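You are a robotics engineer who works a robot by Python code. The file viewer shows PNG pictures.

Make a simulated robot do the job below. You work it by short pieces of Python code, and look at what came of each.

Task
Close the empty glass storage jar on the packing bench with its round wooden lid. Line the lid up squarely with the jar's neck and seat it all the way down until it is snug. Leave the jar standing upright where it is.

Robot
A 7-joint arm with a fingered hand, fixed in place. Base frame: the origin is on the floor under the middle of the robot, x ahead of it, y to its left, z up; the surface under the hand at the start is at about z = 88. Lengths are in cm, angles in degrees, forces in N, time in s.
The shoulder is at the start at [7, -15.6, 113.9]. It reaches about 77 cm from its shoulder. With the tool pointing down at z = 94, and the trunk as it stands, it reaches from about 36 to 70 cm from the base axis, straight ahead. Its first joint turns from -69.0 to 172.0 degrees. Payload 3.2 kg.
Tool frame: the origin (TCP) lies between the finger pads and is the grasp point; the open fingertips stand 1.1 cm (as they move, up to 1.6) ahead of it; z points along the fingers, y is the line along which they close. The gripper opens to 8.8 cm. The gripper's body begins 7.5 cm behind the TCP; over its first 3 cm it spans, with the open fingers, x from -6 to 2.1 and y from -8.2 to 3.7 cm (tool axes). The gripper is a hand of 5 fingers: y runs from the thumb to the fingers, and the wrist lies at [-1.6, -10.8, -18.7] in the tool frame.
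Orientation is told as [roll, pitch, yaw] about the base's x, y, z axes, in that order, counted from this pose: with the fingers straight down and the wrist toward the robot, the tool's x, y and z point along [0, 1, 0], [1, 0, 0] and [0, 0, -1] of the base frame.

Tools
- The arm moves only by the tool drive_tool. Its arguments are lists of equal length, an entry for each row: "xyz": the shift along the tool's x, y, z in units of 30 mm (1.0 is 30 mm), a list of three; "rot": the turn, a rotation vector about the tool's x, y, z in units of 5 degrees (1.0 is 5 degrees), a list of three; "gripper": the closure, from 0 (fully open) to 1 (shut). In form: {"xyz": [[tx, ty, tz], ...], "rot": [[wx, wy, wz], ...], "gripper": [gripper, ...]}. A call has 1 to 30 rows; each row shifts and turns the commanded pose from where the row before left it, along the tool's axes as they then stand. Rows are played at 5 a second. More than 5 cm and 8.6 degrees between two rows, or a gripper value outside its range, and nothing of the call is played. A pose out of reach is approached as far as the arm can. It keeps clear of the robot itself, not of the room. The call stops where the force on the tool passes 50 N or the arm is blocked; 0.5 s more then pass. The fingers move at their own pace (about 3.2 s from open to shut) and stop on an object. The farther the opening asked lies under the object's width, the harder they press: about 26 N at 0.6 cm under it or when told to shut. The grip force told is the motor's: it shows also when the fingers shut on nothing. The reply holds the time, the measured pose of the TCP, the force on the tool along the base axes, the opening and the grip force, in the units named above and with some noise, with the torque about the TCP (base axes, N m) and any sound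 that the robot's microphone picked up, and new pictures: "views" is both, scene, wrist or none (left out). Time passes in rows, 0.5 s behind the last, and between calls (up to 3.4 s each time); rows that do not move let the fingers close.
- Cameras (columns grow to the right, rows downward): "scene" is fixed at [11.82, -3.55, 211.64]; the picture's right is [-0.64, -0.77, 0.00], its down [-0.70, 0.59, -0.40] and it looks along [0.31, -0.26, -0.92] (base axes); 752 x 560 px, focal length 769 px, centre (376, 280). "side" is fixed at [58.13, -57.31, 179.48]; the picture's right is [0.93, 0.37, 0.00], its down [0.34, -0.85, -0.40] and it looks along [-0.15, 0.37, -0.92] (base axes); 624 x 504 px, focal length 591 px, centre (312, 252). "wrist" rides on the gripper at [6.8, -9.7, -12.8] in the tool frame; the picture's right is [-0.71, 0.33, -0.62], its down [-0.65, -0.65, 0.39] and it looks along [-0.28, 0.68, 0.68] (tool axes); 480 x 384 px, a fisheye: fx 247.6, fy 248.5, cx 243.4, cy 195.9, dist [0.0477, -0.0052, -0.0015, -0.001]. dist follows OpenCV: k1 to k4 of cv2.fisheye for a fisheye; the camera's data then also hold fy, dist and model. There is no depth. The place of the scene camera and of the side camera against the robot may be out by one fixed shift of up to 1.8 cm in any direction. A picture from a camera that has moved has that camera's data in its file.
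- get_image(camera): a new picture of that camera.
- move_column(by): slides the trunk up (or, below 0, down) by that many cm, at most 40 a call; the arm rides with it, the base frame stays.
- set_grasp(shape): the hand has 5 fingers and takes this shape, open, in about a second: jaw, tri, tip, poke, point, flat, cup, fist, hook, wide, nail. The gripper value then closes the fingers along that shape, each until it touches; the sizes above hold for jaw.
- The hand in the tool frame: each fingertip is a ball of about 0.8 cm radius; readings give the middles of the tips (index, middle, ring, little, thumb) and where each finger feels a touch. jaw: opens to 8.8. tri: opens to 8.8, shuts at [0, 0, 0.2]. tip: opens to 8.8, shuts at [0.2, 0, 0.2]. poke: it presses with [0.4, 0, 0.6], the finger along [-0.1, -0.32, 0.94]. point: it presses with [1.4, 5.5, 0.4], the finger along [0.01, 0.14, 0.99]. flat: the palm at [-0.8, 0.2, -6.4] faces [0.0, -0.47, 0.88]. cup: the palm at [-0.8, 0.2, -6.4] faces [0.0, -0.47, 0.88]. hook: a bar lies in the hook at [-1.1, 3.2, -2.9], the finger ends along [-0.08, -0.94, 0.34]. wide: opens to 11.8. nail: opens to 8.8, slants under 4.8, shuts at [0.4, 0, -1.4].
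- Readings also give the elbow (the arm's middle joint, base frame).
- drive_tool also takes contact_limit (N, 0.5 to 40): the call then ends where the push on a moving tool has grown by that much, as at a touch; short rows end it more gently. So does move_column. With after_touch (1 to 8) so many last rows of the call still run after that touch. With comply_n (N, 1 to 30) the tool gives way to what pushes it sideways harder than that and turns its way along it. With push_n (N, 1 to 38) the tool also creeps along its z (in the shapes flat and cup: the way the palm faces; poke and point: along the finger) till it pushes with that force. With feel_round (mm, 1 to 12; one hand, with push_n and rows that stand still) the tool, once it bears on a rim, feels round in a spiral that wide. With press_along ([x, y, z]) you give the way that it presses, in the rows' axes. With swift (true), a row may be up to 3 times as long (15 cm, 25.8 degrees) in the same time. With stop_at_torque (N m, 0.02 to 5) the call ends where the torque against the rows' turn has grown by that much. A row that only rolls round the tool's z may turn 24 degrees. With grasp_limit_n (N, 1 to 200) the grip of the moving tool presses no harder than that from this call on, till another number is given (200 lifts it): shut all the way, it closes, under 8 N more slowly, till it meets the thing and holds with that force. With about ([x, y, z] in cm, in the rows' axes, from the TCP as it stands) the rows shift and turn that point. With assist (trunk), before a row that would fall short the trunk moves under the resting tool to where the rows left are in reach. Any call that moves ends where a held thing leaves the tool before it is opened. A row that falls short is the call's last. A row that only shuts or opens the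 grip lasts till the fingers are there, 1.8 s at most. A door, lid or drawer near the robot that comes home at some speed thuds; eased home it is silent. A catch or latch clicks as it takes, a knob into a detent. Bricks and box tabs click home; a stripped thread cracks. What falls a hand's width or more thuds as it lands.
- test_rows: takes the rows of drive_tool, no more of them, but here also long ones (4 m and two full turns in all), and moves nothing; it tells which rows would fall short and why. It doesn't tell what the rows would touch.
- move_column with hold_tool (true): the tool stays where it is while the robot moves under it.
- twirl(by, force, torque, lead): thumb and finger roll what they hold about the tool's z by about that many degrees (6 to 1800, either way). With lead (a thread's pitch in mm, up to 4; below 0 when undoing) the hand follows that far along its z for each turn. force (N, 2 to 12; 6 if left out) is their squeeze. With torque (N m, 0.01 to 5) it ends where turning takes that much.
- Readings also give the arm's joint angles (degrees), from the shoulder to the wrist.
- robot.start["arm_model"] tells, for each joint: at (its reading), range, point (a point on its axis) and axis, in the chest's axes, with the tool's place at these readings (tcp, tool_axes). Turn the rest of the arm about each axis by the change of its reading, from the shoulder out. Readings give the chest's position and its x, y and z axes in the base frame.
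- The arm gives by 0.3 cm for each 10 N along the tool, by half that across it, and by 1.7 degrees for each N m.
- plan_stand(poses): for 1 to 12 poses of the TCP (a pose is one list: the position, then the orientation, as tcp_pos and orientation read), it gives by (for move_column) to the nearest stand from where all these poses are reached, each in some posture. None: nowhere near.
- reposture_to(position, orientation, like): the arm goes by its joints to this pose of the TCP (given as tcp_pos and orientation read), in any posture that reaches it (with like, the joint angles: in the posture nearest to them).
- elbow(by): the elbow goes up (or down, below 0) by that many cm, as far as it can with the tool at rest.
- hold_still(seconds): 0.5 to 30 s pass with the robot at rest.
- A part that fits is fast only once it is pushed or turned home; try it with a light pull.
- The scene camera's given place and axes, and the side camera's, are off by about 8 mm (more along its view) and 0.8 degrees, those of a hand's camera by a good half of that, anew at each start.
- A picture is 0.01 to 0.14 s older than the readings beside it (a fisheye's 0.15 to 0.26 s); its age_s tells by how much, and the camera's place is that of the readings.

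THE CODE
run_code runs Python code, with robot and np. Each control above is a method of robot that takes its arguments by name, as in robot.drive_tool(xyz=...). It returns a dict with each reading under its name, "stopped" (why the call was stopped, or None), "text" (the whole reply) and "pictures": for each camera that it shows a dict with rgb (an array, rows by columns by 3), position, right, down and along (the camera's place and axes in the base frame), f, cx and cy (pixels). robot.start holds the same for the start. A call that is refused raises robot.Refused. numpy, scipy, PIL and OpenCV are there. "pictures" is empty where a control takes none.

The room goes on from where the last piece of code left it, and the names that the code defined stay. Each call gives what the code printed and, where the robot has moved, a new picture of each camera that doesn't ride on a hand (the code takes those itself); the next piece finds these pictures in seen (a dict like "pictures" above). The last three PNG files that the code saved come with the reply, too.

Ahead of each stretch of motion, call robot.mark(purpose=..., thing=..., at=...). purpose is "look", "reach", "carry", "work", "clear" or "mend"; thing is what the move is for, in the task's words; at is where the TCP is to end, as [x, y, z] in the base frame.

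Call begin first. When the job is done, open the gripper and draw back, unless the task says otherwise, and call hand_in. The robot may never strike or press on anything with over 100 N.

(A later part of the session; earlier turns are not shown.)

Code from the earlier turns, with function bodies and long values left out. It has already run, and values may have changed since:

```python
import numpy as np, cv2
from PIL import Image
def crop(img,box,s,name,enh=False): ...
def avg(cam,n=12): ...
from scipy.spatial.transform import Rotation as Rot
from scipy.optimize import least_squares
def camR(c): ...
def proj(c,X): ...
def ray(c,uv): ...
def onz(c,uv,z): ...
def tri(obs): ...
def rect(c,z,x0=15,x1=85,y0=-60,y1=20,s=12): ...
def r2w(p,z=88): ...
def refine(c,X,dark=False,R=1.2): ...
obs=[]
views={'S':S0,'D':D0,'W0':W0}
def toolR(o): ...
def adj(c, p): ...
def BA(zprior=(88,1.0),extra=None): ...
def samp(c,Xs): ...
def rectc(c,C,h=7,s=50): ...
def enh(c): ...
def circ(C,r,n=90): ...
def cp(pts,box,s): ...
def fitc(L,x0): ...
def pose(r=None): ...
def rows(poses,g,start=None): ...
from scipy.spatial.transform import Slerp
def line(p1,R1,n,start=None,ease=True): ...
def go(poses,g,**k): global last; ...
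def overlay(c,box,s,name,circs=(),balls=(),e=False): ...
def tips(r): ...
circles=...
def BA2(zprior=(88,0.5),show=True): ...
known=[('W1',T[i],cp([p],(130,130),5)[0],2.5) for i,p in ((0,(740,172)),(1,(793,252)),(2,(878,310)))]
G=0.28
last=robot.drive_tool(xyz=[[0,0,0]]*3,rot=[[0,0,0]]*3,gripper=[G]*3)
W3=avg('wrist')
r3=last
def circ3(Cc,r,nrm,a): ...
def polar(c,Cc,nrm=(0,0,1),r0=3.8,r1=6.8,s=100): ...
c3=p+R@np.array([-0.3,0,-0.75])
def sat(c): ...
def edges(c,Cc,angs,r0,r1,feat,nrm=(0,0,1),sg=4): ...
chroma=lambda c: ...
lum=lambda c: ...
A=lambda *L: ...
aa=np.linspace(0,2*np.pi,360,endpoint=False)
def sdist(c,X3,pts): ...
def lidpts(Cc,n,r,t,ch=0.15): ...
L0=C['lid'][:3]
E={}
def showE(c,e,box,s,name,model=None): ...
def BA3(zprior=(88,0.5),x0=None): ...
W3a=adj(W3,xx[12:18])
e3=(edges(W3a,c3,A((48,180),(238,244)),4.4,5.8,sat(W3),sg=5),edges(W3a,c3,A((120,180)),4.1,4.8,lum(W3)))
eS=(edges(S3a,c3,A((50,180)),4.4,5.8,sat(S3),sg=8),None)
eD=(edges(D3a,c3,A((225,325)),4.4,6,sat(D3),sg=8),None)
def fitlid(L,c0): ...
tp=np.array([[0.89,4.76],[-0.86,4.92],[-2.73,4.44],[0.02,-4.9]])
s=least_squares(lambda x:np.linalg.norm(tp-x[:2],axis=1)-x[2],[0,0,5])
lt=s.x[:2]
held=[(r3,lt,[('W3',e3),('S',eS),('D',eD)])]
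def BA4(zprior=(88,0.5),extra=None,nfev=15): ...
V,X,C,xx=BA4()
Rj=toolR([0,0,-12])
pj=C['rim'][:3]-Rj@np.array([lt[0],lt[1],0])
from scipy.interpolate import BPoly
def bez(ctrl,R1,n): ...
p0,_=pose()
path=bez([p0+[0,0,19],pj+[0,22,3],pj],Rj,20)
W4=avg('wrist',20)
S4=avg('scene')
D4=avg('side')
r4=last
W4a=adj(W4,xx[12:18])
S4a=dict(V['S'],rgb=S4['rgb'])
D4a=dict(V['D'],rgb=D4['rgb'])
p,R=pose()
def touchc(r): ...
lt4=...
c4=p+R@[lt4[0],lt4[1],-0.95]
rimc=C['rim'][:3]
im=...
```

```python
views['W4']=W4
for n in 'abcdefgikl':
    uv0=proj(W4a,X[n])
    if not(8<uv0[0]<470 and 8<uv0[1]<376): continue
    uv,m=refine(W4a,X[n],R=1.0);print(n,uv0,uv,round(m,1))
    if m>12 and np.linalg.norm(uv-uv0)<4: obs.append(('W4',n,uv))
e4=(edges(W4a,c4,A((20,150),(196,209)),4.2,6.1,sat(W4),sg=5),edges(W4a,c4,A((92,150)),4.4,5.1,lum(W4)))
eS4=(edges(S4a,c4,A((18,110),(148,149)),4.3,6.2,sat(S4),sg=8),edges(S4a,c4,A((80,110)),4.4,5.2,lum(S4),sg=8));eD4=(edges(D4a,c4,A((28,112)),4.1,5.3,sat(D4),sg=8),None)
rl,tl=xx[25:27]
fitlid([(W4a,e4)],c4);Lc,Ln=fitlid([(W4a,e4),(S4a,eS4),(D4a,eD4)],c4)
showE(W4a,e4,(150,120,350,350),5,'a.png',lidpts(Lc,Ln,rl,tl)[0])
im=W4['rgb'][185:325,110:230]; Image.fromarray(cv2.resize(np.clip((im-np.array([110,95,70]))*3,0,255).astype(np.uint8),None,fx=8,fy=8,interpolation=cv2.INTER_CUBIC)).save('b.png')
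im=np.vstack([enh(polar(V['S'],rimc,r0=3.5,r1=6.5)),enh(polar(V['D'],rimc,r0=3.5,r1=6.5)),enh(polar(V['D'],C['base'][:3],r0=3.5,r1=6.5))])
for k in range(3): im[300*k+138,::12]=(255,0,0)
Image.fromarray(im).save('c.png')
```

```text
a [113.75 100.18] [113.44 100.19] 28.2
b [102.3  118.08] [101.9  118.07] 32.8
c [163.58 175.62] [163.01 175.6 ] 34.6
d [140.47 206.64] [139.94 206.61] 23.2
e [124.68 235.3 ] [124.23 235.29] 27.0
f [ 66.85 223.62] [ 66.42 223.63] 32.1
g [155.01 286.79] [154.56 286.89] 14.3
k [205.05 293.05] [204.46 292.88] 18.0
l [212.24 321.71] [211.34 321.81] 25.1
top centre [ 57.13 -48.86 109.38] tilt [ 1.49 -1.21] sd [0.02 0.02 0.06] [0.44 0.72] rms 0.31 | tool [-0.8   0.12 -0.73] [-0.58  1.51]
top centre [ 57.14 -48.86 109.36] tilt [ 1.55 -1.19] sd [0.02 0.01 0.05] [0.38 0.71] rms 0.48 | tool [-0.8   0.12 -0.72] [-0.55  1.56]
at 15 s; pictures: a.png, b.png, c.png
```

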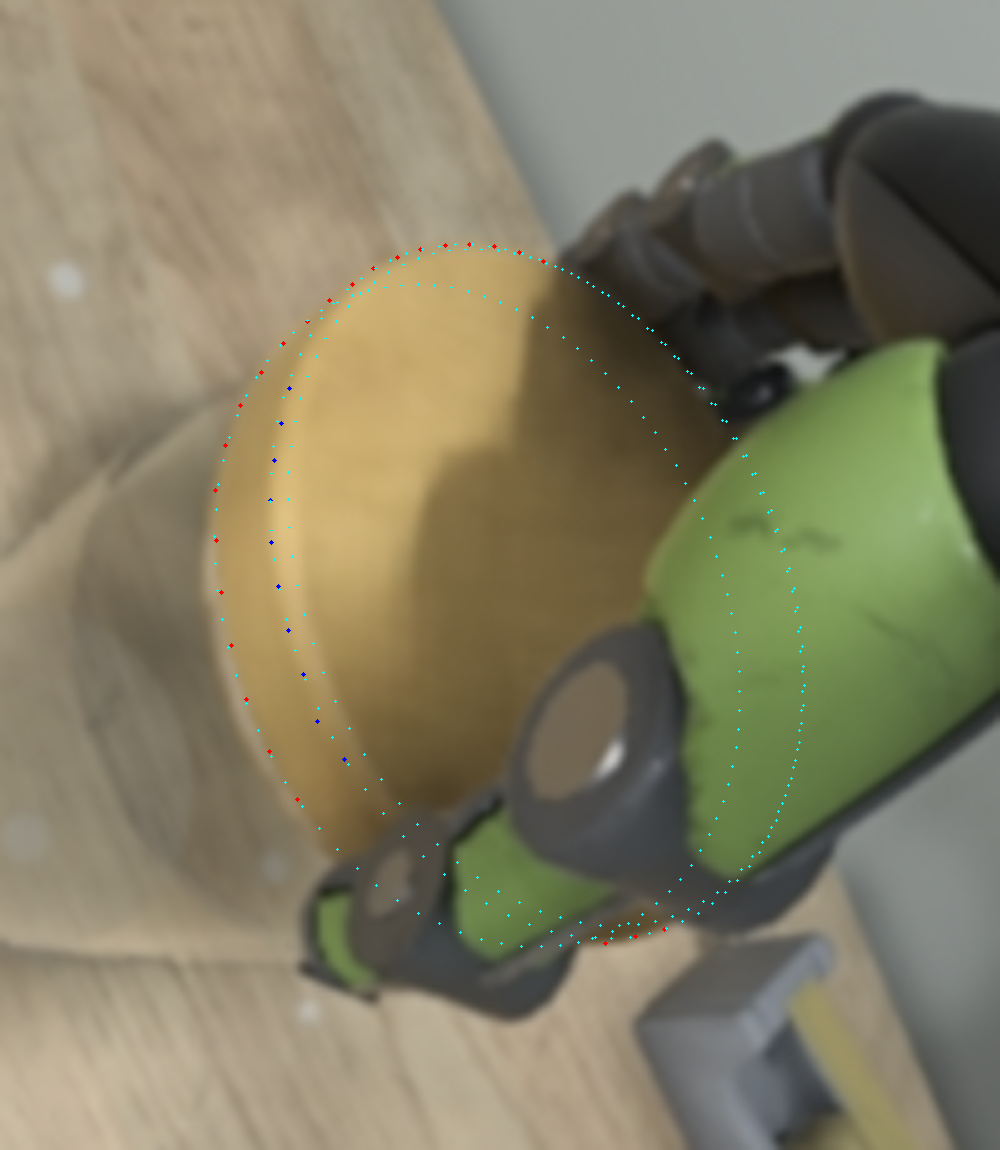

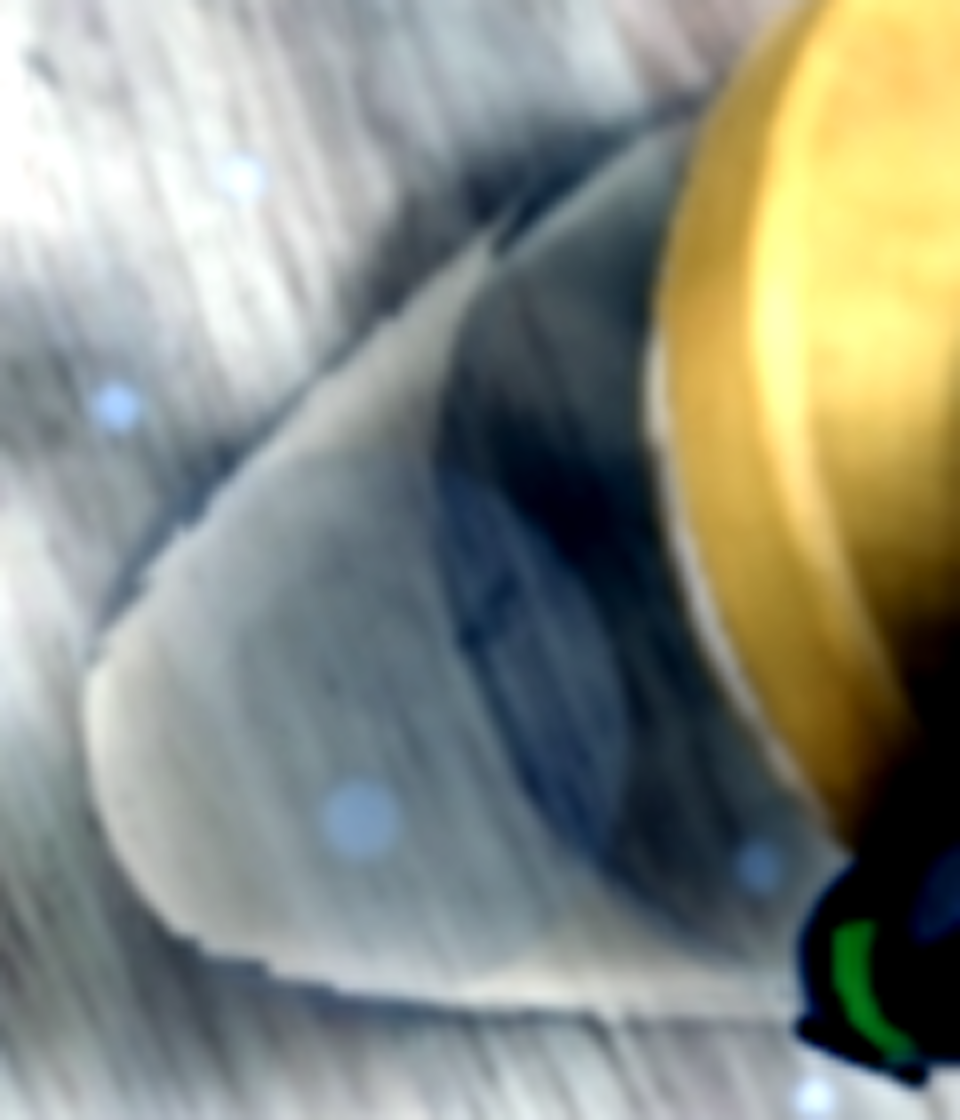

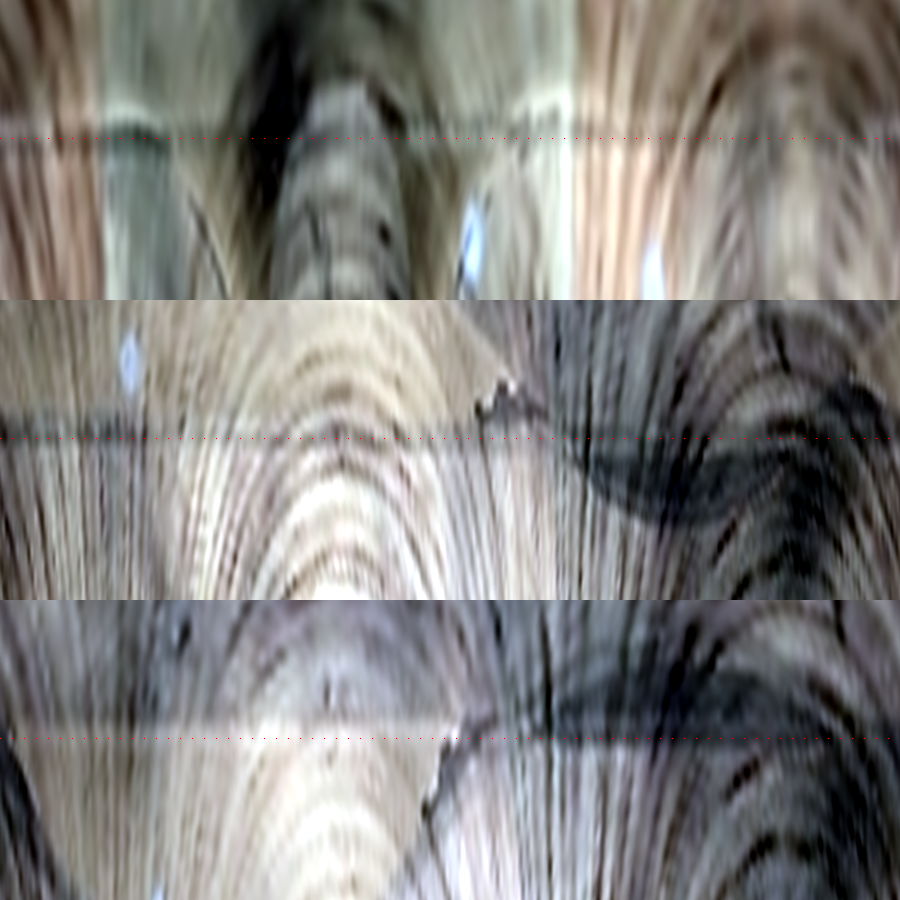

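```python
silW4=cp([(690,95),(600,135),(520,190),(400,300),(300,385),(200,490),(115,595),(85,700),(100,820),(160,925),(240,985),(400,1018),(600,1025),(750,1020)],(110,185),8)
rimW4=cp([(470,305),(442,400),(436,490),(448,600),(485,720),(540,820),(610,890),(700,955)],(110,185),8)
def extra(V,C,x):
    top=circ3(C['rim'][:3],x[25],(0,0,1),aa[::2]);bot=top.copy();bot[:,2]=x[21]
    return [sdist(V['W4'],np.vstack([top,bot]),silW4)/0.8,sdist(V['W4'],top,rimW4)/0.8]
held=[(r3,(-0.6,0.01),held[0][2]),(r4,(-0.78,0.03),[('W4',e4),('S',eS4),('D',eD4)])]
V,X,C,xx=BA4(extra=extra)
print(extra(V,C,xx))
rl,tl=xx[25:27]
S4a=dict(V['S'],rgb=S4['rgb']);D4a=dict(V['D'],rgb=D4['rgb'])
Lc,Ln=fitlid([(V['W4'],e4),(S4a,eS4),(D4a,eD4)],c4)
print('check on the bench-lying lid:');fitlid([(V['W2'],(E['W2'][0][8:],E['W2'][1]))],L0);fitlid([(V['W3'],e3)],c3)
```

```text
cost 77.7 655 params [  0.28   0.21   0.39  -0.65  -0.46   0.31  -0.02   0.04  -0.06  -0.2
   0.28   0.09  -0.29   0.31  -0.18  -0.53  -0.41  -0.05  -1.06  -0.56
  -0.65  88.08  55.33 -17.08  90.58   5.01   1.46] 
sd [0.39 0.42 0.5  0.16 0.14 0.12 0.37 0.39 0.52 0.13 0.12 0.13 0.09 0.08
 0.11 0.13 0.1  0.11 0.4  0.4  0.52 0.12 0.07 0.08 0.12 0.01 0.03]
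{'rim': array([ 56.86, -48.47, 104.42,   4.89]), 'base': array([ 56.84, -48.47,  88.27,   4.85])} [0.07 0.08 0.14 0.02 0.07 0.08 0.16 0.03]
[[-0.02  0.03  0.03 -0.1  -0.02 -0.09]
 [ 0.07  0.01  0.12  0.07  0.01 -0.02]
 [ 0.02 -0.08 -0.07  0.03  0.02  0.  ]
 [-0.13  0.05 -0.03 -0.04 -0.14  0.12]
 [ 0.01 -0.   -0.03 -0.02  0.06 -0.01]]
[[ 55.7  -16.99  90.66   0.25  -0.7 ]
 [ 57.07 -48.87 109.47   1.39  -1.52]]
[array([-1.15, -0.45,  1.02,  0.35,  0.57, -1.43, -1.45, -0.72, -0.18,
        0.2 , -0.28, -0.62,  0.52, -0.05]), array([-0.31,  0.04, -0.02,  0.08,  0.46,  0.84, -0.3 , -0.82])]
top centre [ 57.07 -48.88 109.46] tilt [ 1.41 -1.54] sd [0.02 0.01 0.05] [0.38 0.69] rms 0.38 | tool [-0.83  0.06 -0.81] [-0.91  1.5 ]
check on the bench-lying lid:
top centre [ 55.35 -17.1   90.48] tilt [ 0.04 -1.7 ] sd [0.03 0.01 0.04] [0.48 0.64] rms 0.38 | tool [29.81 -8.11 18.35] [-1.35  0.19]
top centre [ 55.74 -16.99  90.6 ] tilt [ 0.17 -0.67] sd [0.03 0.01 0.07] [0.46 0.75] rms 0.41 | tool [30.   -7.75 18.23] [-0.32  0.11]
at 15 s; pictures: none, as the robot has not moved
```

```python
J=C['rim'][:3].copy()
p,R=pose();ltool=R.T@(Lc-p)
n_=np.array([np.radians(1.3),np.radians(-0.5),1]);n_/=np.linalg.norm(n_)
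Rn=Rot.from_rotvec(np.cross(n_,[0,0,1])).as_matrix()@R
tgt=np.array([J[0],J[1],J[2]+2.5+0.5])-Rn@ltool
print(tgt)
go(line(tgt,Rn,5),G,contact_limit=4)
def look(name='a.png'):
    global Wn,Sn,Dn
    W=avg('wrist',16);Sn=dict(V['S'],rgb=avg('scene')['rgb']);Dn=dict(V['D'],rgb=avg('side')['rgb'])
    Wn=adj(W,xx[12:18]);O=[]
    for n in 'abcdefgl':
        uv0=proj(Wn,X[n])
        if not(8<uv0[0]<470 and 8<uv0[1]<376): continue
        uv,m=refine(Wn,X[n],R=1.0)
        if m>12 and np.linalg.norm(uv-uv0)<5:O.append((X[n],uv))
    s=least_squares(lambda y:np.concatenate([(proj(adj(W,xx[12:18]+y),a)-b)/0.3 for a,b in O]+[y/np.array([.08,.08,.08,.15,.15,.15])]),np.zeros(6),loss='soft_l1')
    print('wrist pose fix',len(O),s.x);Wn=adj(W,xx[12:18]+s.x)
    p,R=pose();c=p+R@ltool
    e=(edges(Wn,c,A((20,150),(196,203)),4.6,6.1,sat(Wn),sg=5),edges(Wn,c,A((92,150)),4.7,5.3,lum(Wn)))
    eS=(edges(Sn,c,A((24,104)),4.4,6.2,sat(Sn),sg=8),None);eD=(edges(Dn,c,A((34,106)),4.5,5.5,sat(Dn),sg=8),None)
    a,b=fitlid([(Wn,e),(Sn,eS),(Dn,eD)],c)
    print('plug bottom offset from rim centre',a-2.5*b-J)
    overlay(Wn,(110,140,330,350),5,name,[(J,5.0,(255,0,0)),((J[0],J[1],xx[21]),5.0,(0,0,255)),(a,4.9,(0,255,0))])
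    return a,b
Lc,Ln=look()
```

```text
[ 56.98 -47.65 106.6 ]
t: 16.4
tcp_pos: [56.86, -47.65, 106.55]
orientation: [0.3, -1.1, -11.8]
wrist_force: [1.5, 0.4, -1.1]
torque: [0.03, -0.03, -0.01]
gripper_width: 8.61
grasp_force: 20.1
shape: wide
fingertips: [[0.92, 5.25, -0.33], [-1.01, 5.36, 0.26], [-2.85, 5.08, -0.1], [-4.5, 4.25, -1.8], [-0.14, -5.49, 0.09]]
touch: [[0.89, 4.7, -0.58], [-0.93, 4.82, 0.28], [-2.55, 4.51, -0.5], -, [-0.09, -4.98, -0.42]]
joint angles: [133.1, 16.0, -48.0, 58.4, -125.2, 51.3, 128.6]
elbow: [25.48, -24.38, 128.91]
joints allow a turn about the tool's z of: [40.0, -30.0]
trunk travel left (down, up): [-76.4, 7.6]
chest position: [0.07, -0.23, 113.91]
chest axes: [[1.0, 0.0, -0.001], [0.0, 1.0, 0.0019], [0.001, -0.0019, 1.0]]
wrist pose fix 8 [-0.03  0.   -0.07 -0.06 -0.09 -0.04]
top centre [ 56.84 -48.39 107.3 ] tilt [ 1.14 -1.96] sd [0.02 0.02 0.05] [0.4  0.69] rms 0.46 | tool [-0.72  0.15 -0.75] [-1.38  2.61]
plug bottom offset from rim centre [-0.07  0.17  0.39]
at 16 s; pictures: scene, side, a.png
```

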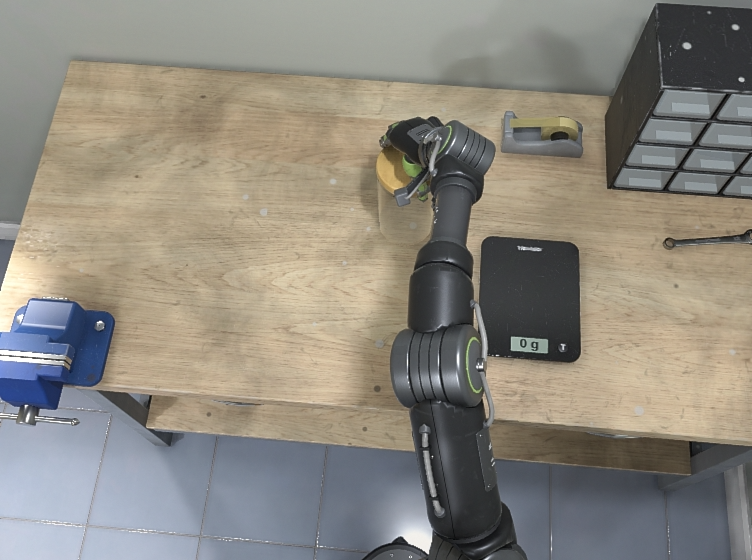

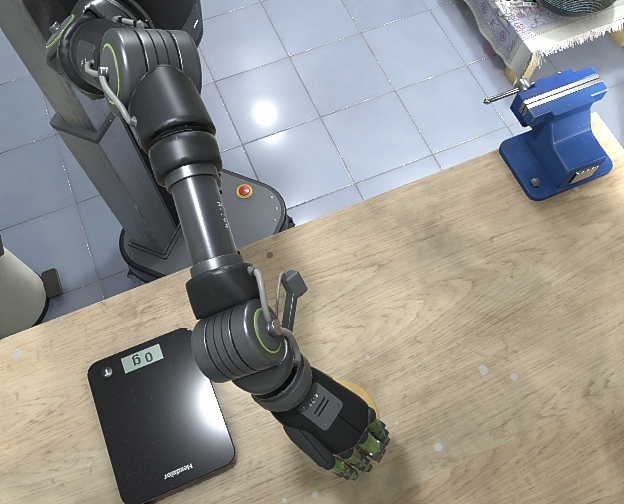

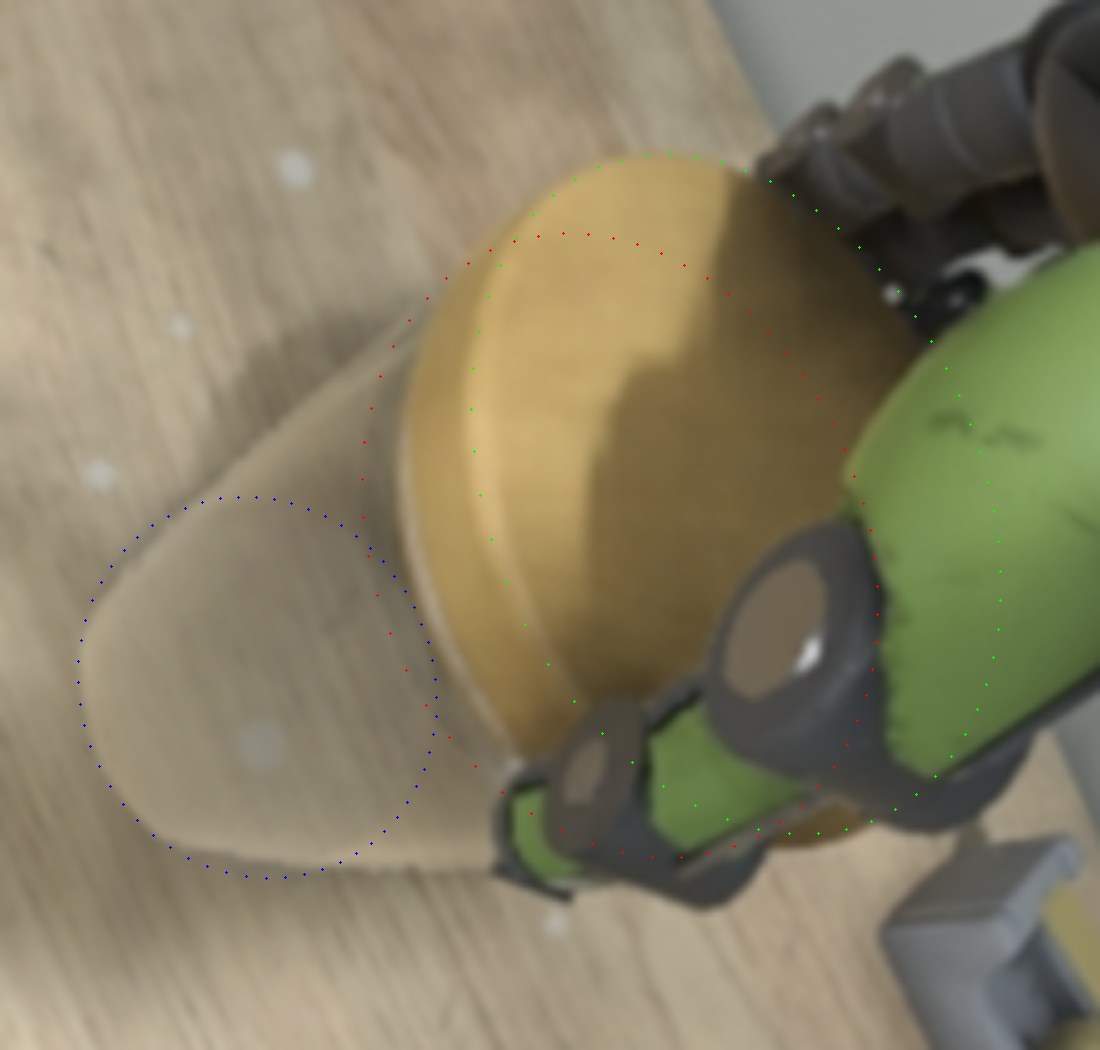

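```python
p,R=pose()
q=p+[0.04,-0.1,0]
robot.mark(purpose='carry',thing='round wooden lid',at=[q[0],q[1],105.1])
go([((q[0],q[1],z),R) for z in np.arange(p[2]-0.2,104.9,-0.2)],G,contact_limit=6)
print(last['stopped'])
Lc,Ln=look()
```

```text
t: 18.9
tcp_pos: [57.04, -47.64, 105.47]
orientation: [0.2, -1.8, -11.7]
wrist_force: [0.5, -0.6, 3.5]
torque: [-0.01, -0.12, -0.05]
gripper_width: 9.02
grasp_force: 9.0
shape: wide
fingertips: [[0.86, 5.2, -0.16], [-0.9, 5.3, 0.28], [-2.74, 4.98, 0.05], [-4.5, 4.25, -1.8], [0.07, -5.73, 0.15]]
touch: [[0.79, 4.67, -0.27], [-0.91, 4.74, 0.13], [-2.58, 4.3, -0.29], -, [-0.03, -4.99, -0.56]]
joint angles: [132.6, 16.3, -47.2, 59.7, -123.9, 49.4, 126.7]
elbow: [25.31, -24.53, 128.51]
joints allow a turn about the tool's z of: [40.0, -30.0]
trunk travel left (down, up): [-76.5, 7.5]
chest position: [0.06, -0.24, 113.94]
chest axes: [[1.0, 0.0001, -0.0005], [-0.0001, 1.0, 0.0016], [0.0005, -0.0016, 1.0]]
stopped in row 8: the force on the tool changed by as much as was asked; the commanded pose now lies on the row's line, as far along as the tool got
stopped in row 8: the force on the tool changed by as much as was asked; the commanded pose now lies on the row's line, as far along as the tool got
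wrist pose fix 8 [-0.12  0.03  0.04 -0.08 -0.12 -0.1 ]
top centre [ 56.91 -48.44 106.25] tilt [2.43 0.41] sd [0.02 0.02 0.05] [0.39 0.75] rms 0.47 | tool [-0.8   0.06 -0.79] [1.09 4.09]
plug bottom offset from rim centre [-0.05  0.02 -0.66]
at 19 s; pictures: scene, side, a.png
```

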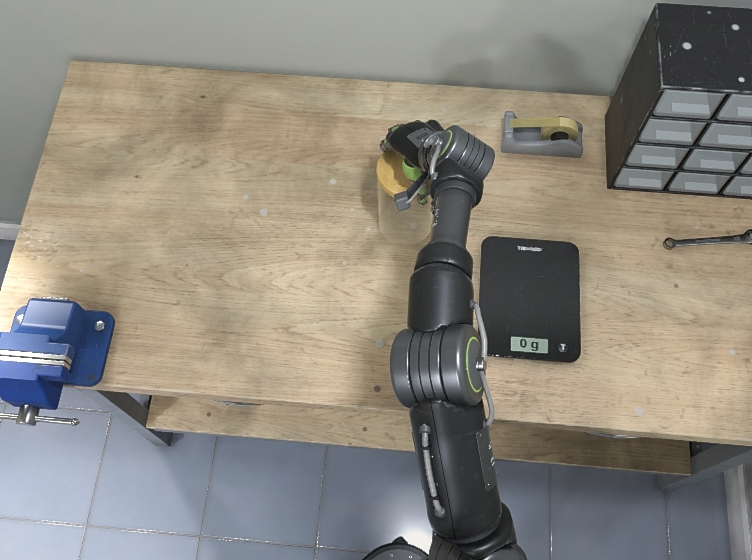

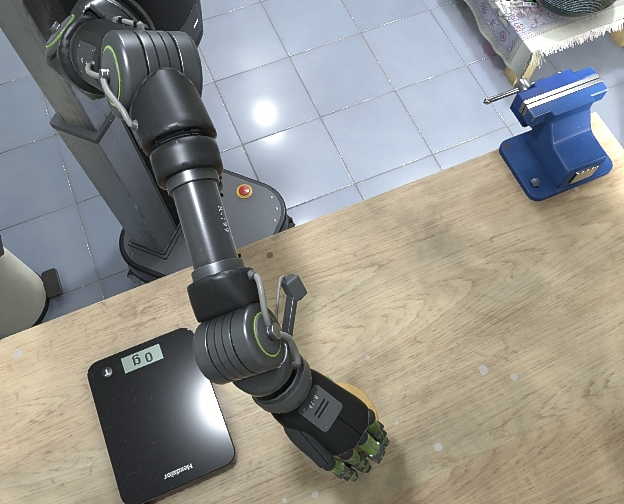

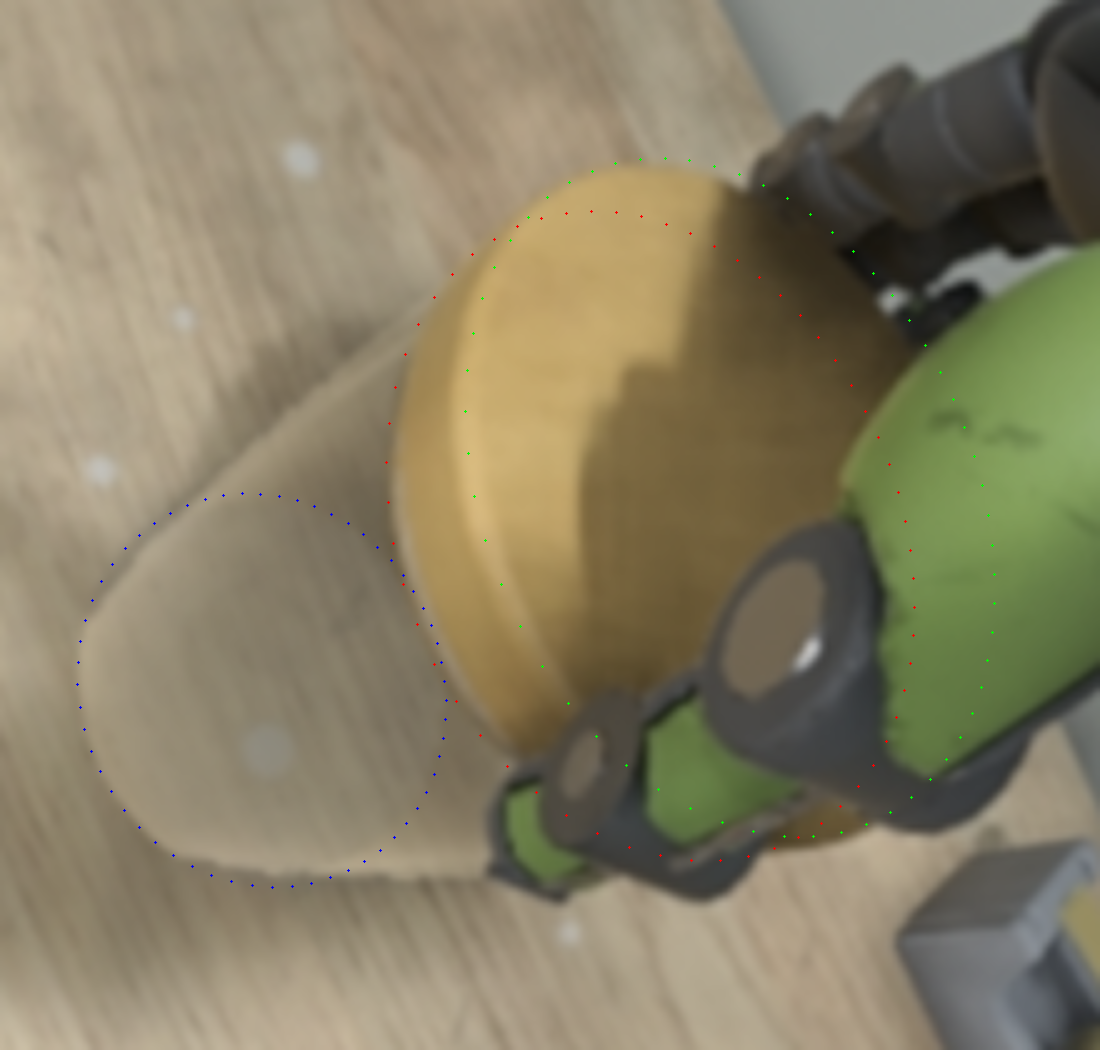

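```python
def refit(c,wa=((20,150),(196,203)),ta=((92,150),),sa=((24,104),),da=((34,106),),n=(0,0,1)):
    for it in range(2):
        e=(edges(Wn,c,A(*wa),4.3,6.1,sat(Wn),nrm=n,sg=5),edges(Wn,c,A(*ta),4.7,5.35,lum(Wn),nrm=n))
        eS=(edges(Sn,c,A(*sa),4.3,6.2,sat(Sn),nrm=n,sg=8),None);eD=(edges(Dn,c,A(*da),4.4,5.5,sat(Dn),nrm=n,sg=8),None)
        c,n=fitlid([(Wn,e),(Sn,eS),(Dn,eD)],c)
    showE(Wn,e,(150,120,350,350),5,'a.png',lidpts(c,n,rl,tl)[0]);return c,n
Lc,Ln=refit(Lc);print(Lc-J)
```

```text
top centre [ 56.92 -48.44 106.24] tilt [2.71 0.27] sd [0.02 0.02 0.06] [0.42 0.81] rms 0.48 | tool [-0.8   0.06 -0.77] [1.01 4.39]
top centre [ 56.92 -48.44 106.25] tilt [2.69 0.45] sd [0.02 0.02 0.06] [0.42 0.76] rms 0.47 | tool [-0.8   0.06 -0.78] [1.18 4.34]
[0.06 0.04 1.83]
at 19 s; pictures: a.png
```

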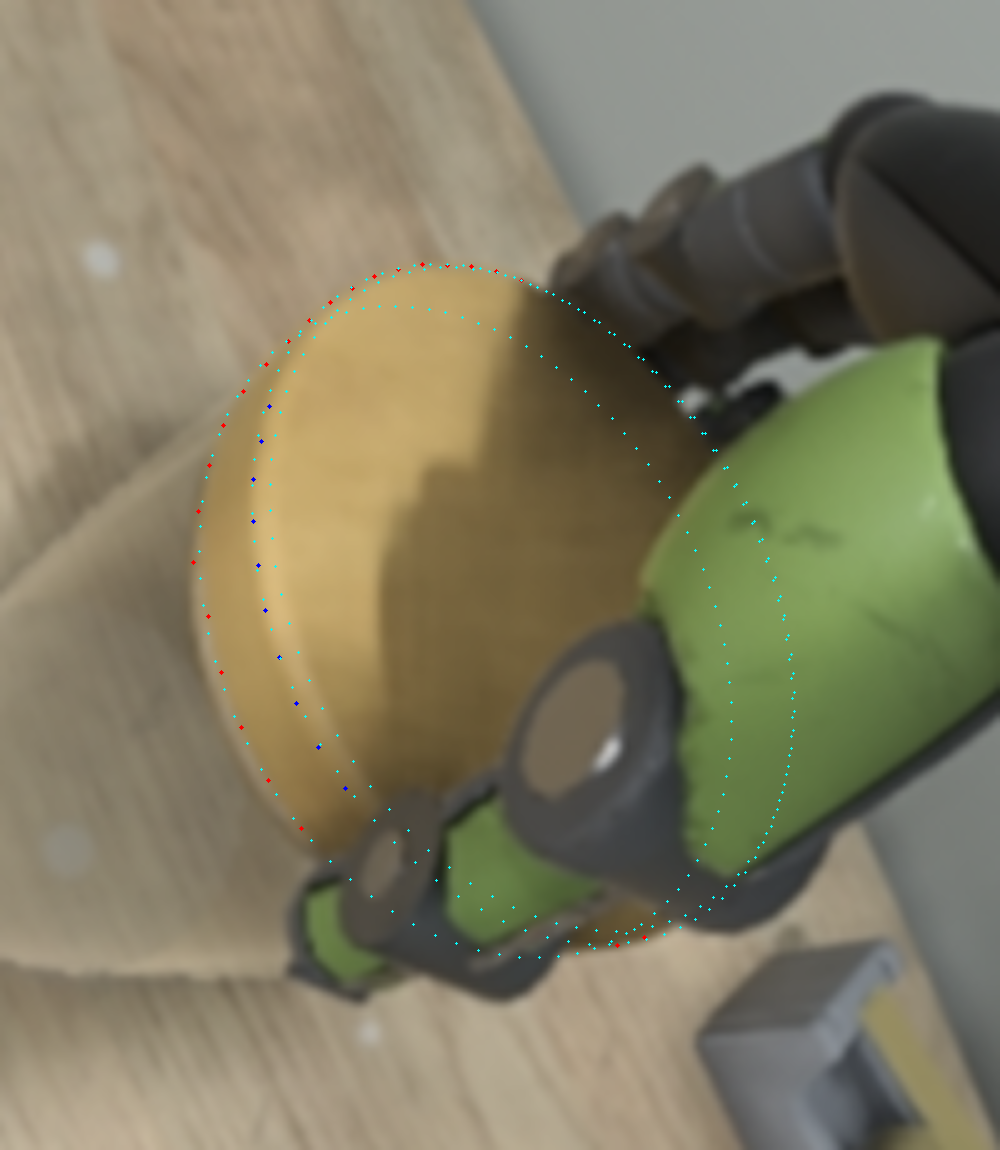

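```python
p,R=pose()
up=np.array([J[0]-0.3,J[1],108.3])-Rj@np.array([-0.6,0,0])
robot.mark(purpose='work',thing='round wooden lid',at=[up[0],up[1],106.9])
ps=[(p,R)]+line(up,Rj,4)+[(up,Rj)]*2
go(ps,[0.06,0.06,0.06,0.06,0.2,0.6,0.97])
W5=avg('wrist');overlay(adj(W5,xx[12:18]),(110,140,330,350),5,'a.png',[(J,5.0,(255,0,0)),((J[0],J[1],xx[21]),5.0,(0,0,255)),(Lc,4.9,(0,255,0))],tips(last))
```

```text
t: 28.4
tcp_pos: [56.69, -48.04, 108.14]
orientation: [-0.2, 0.6, -12.0]
wrist_force: [0.0, -0.4, -0.7]
mean force: [-0.04, 0.03, 0.03]
torque: [0.0, 0.03, 0.02]
gripper_width: 1.06
grasp_force: 0.0
shape: wide
fingertips: [[0.93, 2.16, 0.24], [-0.96, 0.9, 0.41], [-2.86, 1.01, 0.16], [-4.39, 1.21, -1.23], [0.0, -0.98, 0.18]]
joint angles: [132.0, 16.0, -50.9, 54.2, -126.1, 55.8, 131.9]
elbow: [25.24, -24.59, 128.01]
joints allow a turn about the tool's z of: [30.0, -20.0]
trunk travel left (down, up): [-76.5, 7.5]
chest position: [0.1, -0.26, 113.95]
chest axes: [[1.0, 0.0, -0.0009], [0.0, 1.0, 0.0018], [0.0009, -0.0018, 1.0]]
at 29 s; pictures: scene, side, a.png
```

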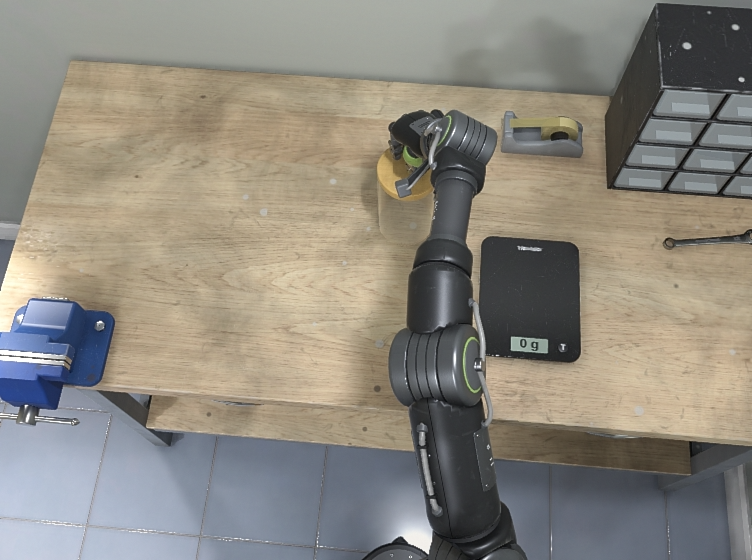

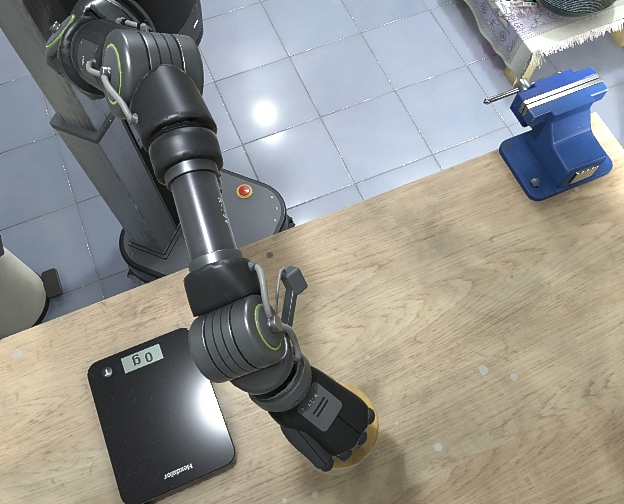

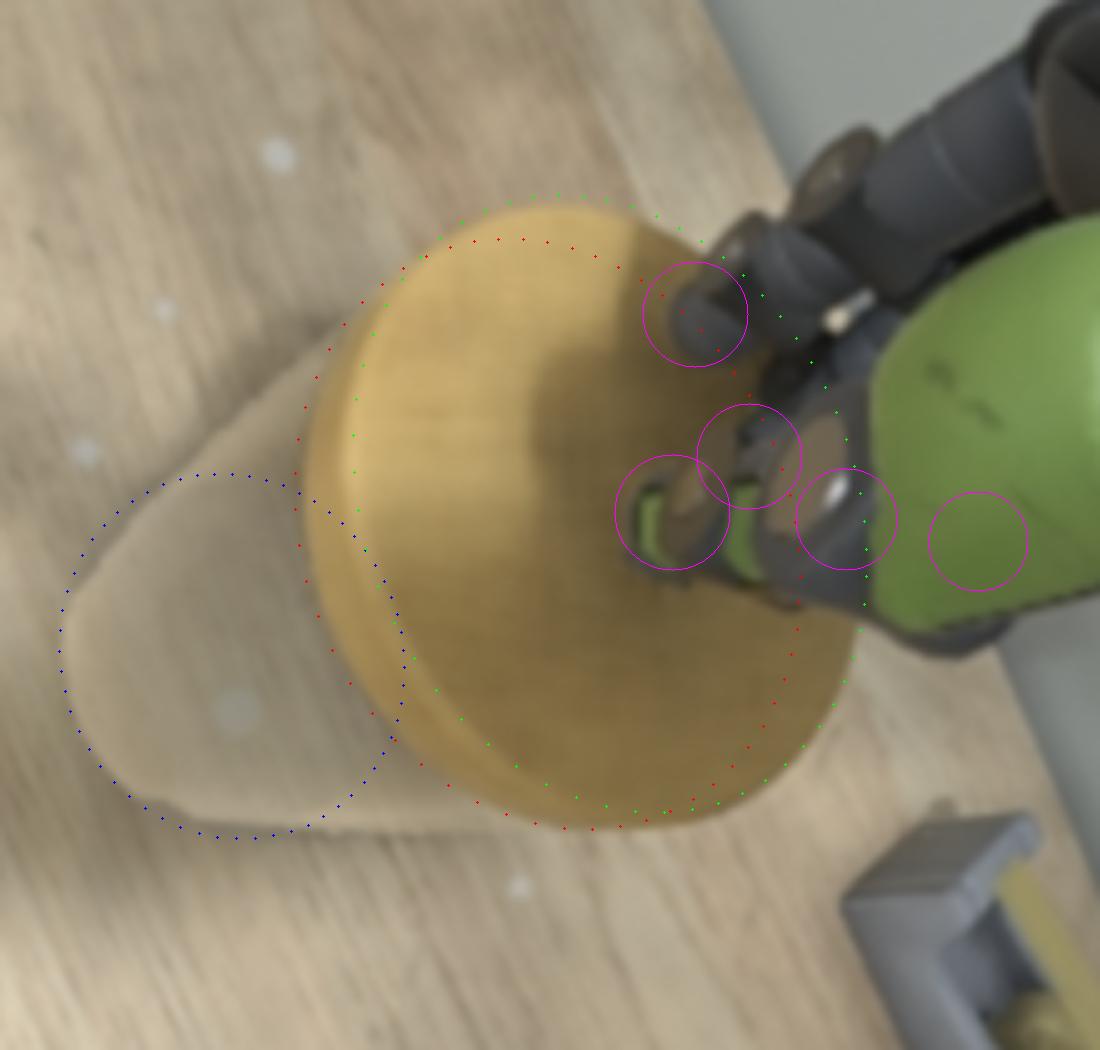

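```python
def snap():
    global Wn,Sn,Dn
    W=avg('wrist',16);Sn=dict(V['S'],rgb=avg('scene')['rgb']);Dn=dict(V['D'],rgb=avg('side')['rgb'])
    Wn=adj(W,xx[12:18]);O=[]
    for n in 'abcdefgl':
        uv0=proj(Wn,X[n])
        if not(8<uv0[0]<470 and 8<uv0[1]<376): continue
        uv,m=refine(Wn,X[n],R=1.0)
        if m>12 and np.linalg.norm(uv-uv0)<7:O.append((X[n],uv))
    s=least_squares(lambda y:np.concatenate([(proj(adj(W,xx[12:18]+y),a)-b)/0.3 for a,b in O]+[y/np.array([.08,.08,.08,.15,.15,.15])]),np.zeros(6),loss='soft_l1')
    print('wrist pose fix',len(O),s.x);Wn=adj(W,xx[12:18]+s.x)
snap();La,Lna=refit(Lc,wa=((20,260),),sa=((24,104),(150,170)),da=((-40,0),(34,100)));pre=(Wn,Sn,Dn)
last=robot.drive_tool(xyz=[[0,0,0.1]]*4,rot=[[0,0,0]]*4,gripper=[0.97]*4,contact_limit=4);print(last['text'])
last=robot.drive_tool(xyz=[[0,0,0]]*10,rot=[[0,0,0]]*10,gripper=[0.97]*10,push_n=30);print(last['text'])
snap();Lb,Lnb=refit(La-[0,0,.2],wa=((26,260),),sa=((24,104),(150,170)),da=((-40,0),(34,100)))
print(La-J,Lb-J)
overlay(Wn,(110,140,330,350),5,'b.png',[(J,5.0,(255,0,0)),((J[0],J[1],xx[21]),5.0,(0,0,255))])
```

```text
wrist pose fix 8 [-0.04  0.   -0.   -0.01 -0.08 -0.03]
top centre [ 56.82 -48.45 106.08] tilt [ 0.23 -0.64] sd [0.02 0.01 0.03] [0.45 0.35] rms 0.54 | tool [-0.37  0.24  2.06] [-0.78 -0.24]
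top centre [ 56.82 -48.46 106.07] tilt [ 0.02 -0.65] sd [0.01 0.01 0.03] [0.48 0.36] rms 0.53 | tool [-0.37  0.24  2.07] [-0.83 -0.44]
t: 30.3
tcp_pos: [56.59, -48.04, 107.41]
orientation: [-0.3, 0.6, -12.0]
wrist_force: [-0.2, 0.4, 0.8]
torque: [-0.02, -0.02, -0.01]
gripper_width: 0.55
grasp_force: 0.1
shape: wide
fingertips: [[0.81, 0.88, 0.13], [-1.01, 0.89, 0.29], [-2.86, 1.01, 0.16], [-4.39, 1.21, -1.23], [0.0, -0.98, 0.18]]
touch: [-, [-1.36, 0.98, 1.26], -, -, -]
joint angles: [131.6, 15.8, -50.5, 55.2, -125.4, 54.7, 131.0]
elbow: [25.6, -24.39, 127.87]
joints allow a turn about the tool's z of: [30.0, -20.0]
trunk travel left (down, up): [-76.5, 7.5]
chest position: [0.09, -0.24, 113.94]
chest axes: [[1.0, 0.0, -0.0008], [0.0, 1.0, 0.0015], [0.0008, -0.0015, 1.0]]
stopped in row 4: the force on the tool changed by as much as was asked; the commanded pose now lies on the row's line, as far along as the tool got
t: 32.8
tcp_pos: [56.89, -47.95, 106.94]
orientation: [-1.1, -1.4, -11.9]
wrist_force: [6.3, -4.5, 30.5]
mean force: [5.34, -3.33, 22.43]
torque: [-0.24, -0.05, 0.08]
gripper_width: 0.32
grasp_force: 1.6
shape: wide
fingertips: [[0.81, 0.88, 0.13], [-1.02, 0.55, 0.1], [-2.86, 1.01, 0.16], [-4.39, 1.21, -1.23], [-0.02, -0.09, -0.11]]
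touch: [-, [-0.94, 0.33, 0.89], -, -, [0.24, -0.32, 0.55]]
joint angles: [131.3, 15.5, -49.8, 56.8, -123.6, 51.7, 128.6]
elbow: [25.83, -24.09, 127.88]
joints allow a turn about the tool's z of: [40.0, -30.0]
trunk travel left (down, up): [-76.5, 7.5]
chest position: [-0.21, 0.07, 113.83]
chest axes: [[1.0, 0.0, 0.002], [0.0, 1.0, -0.0011], [-0.002, 0.0011, 1.0]]
heard: snap
wrist pose fix 8 [-0.01 -0.02  0.06  0.03  0.03 -0.05]
top centre [ 56.69 -48.37 105.99] tilt [-0.12 -0.41] sd [0.02 0.01 0.02] [0.46 0.32] rms 0.54 | tool [-0.43 -0.13  0.95] [-1.52  1.37]
top centre [ 56.69 -48.37 105.99] tilt [-0.21 -0.39] sd [0.02 0.01 0.02] [0.46 0.32] rms 0.54 | tool [-0.43 -0.13  0.95] [-1.52  1.28]
[-0.04  0.02  1.66] [-0.16  0.1   1.58]
at 33 s; pictures: scene, side, a.png, b.png
```

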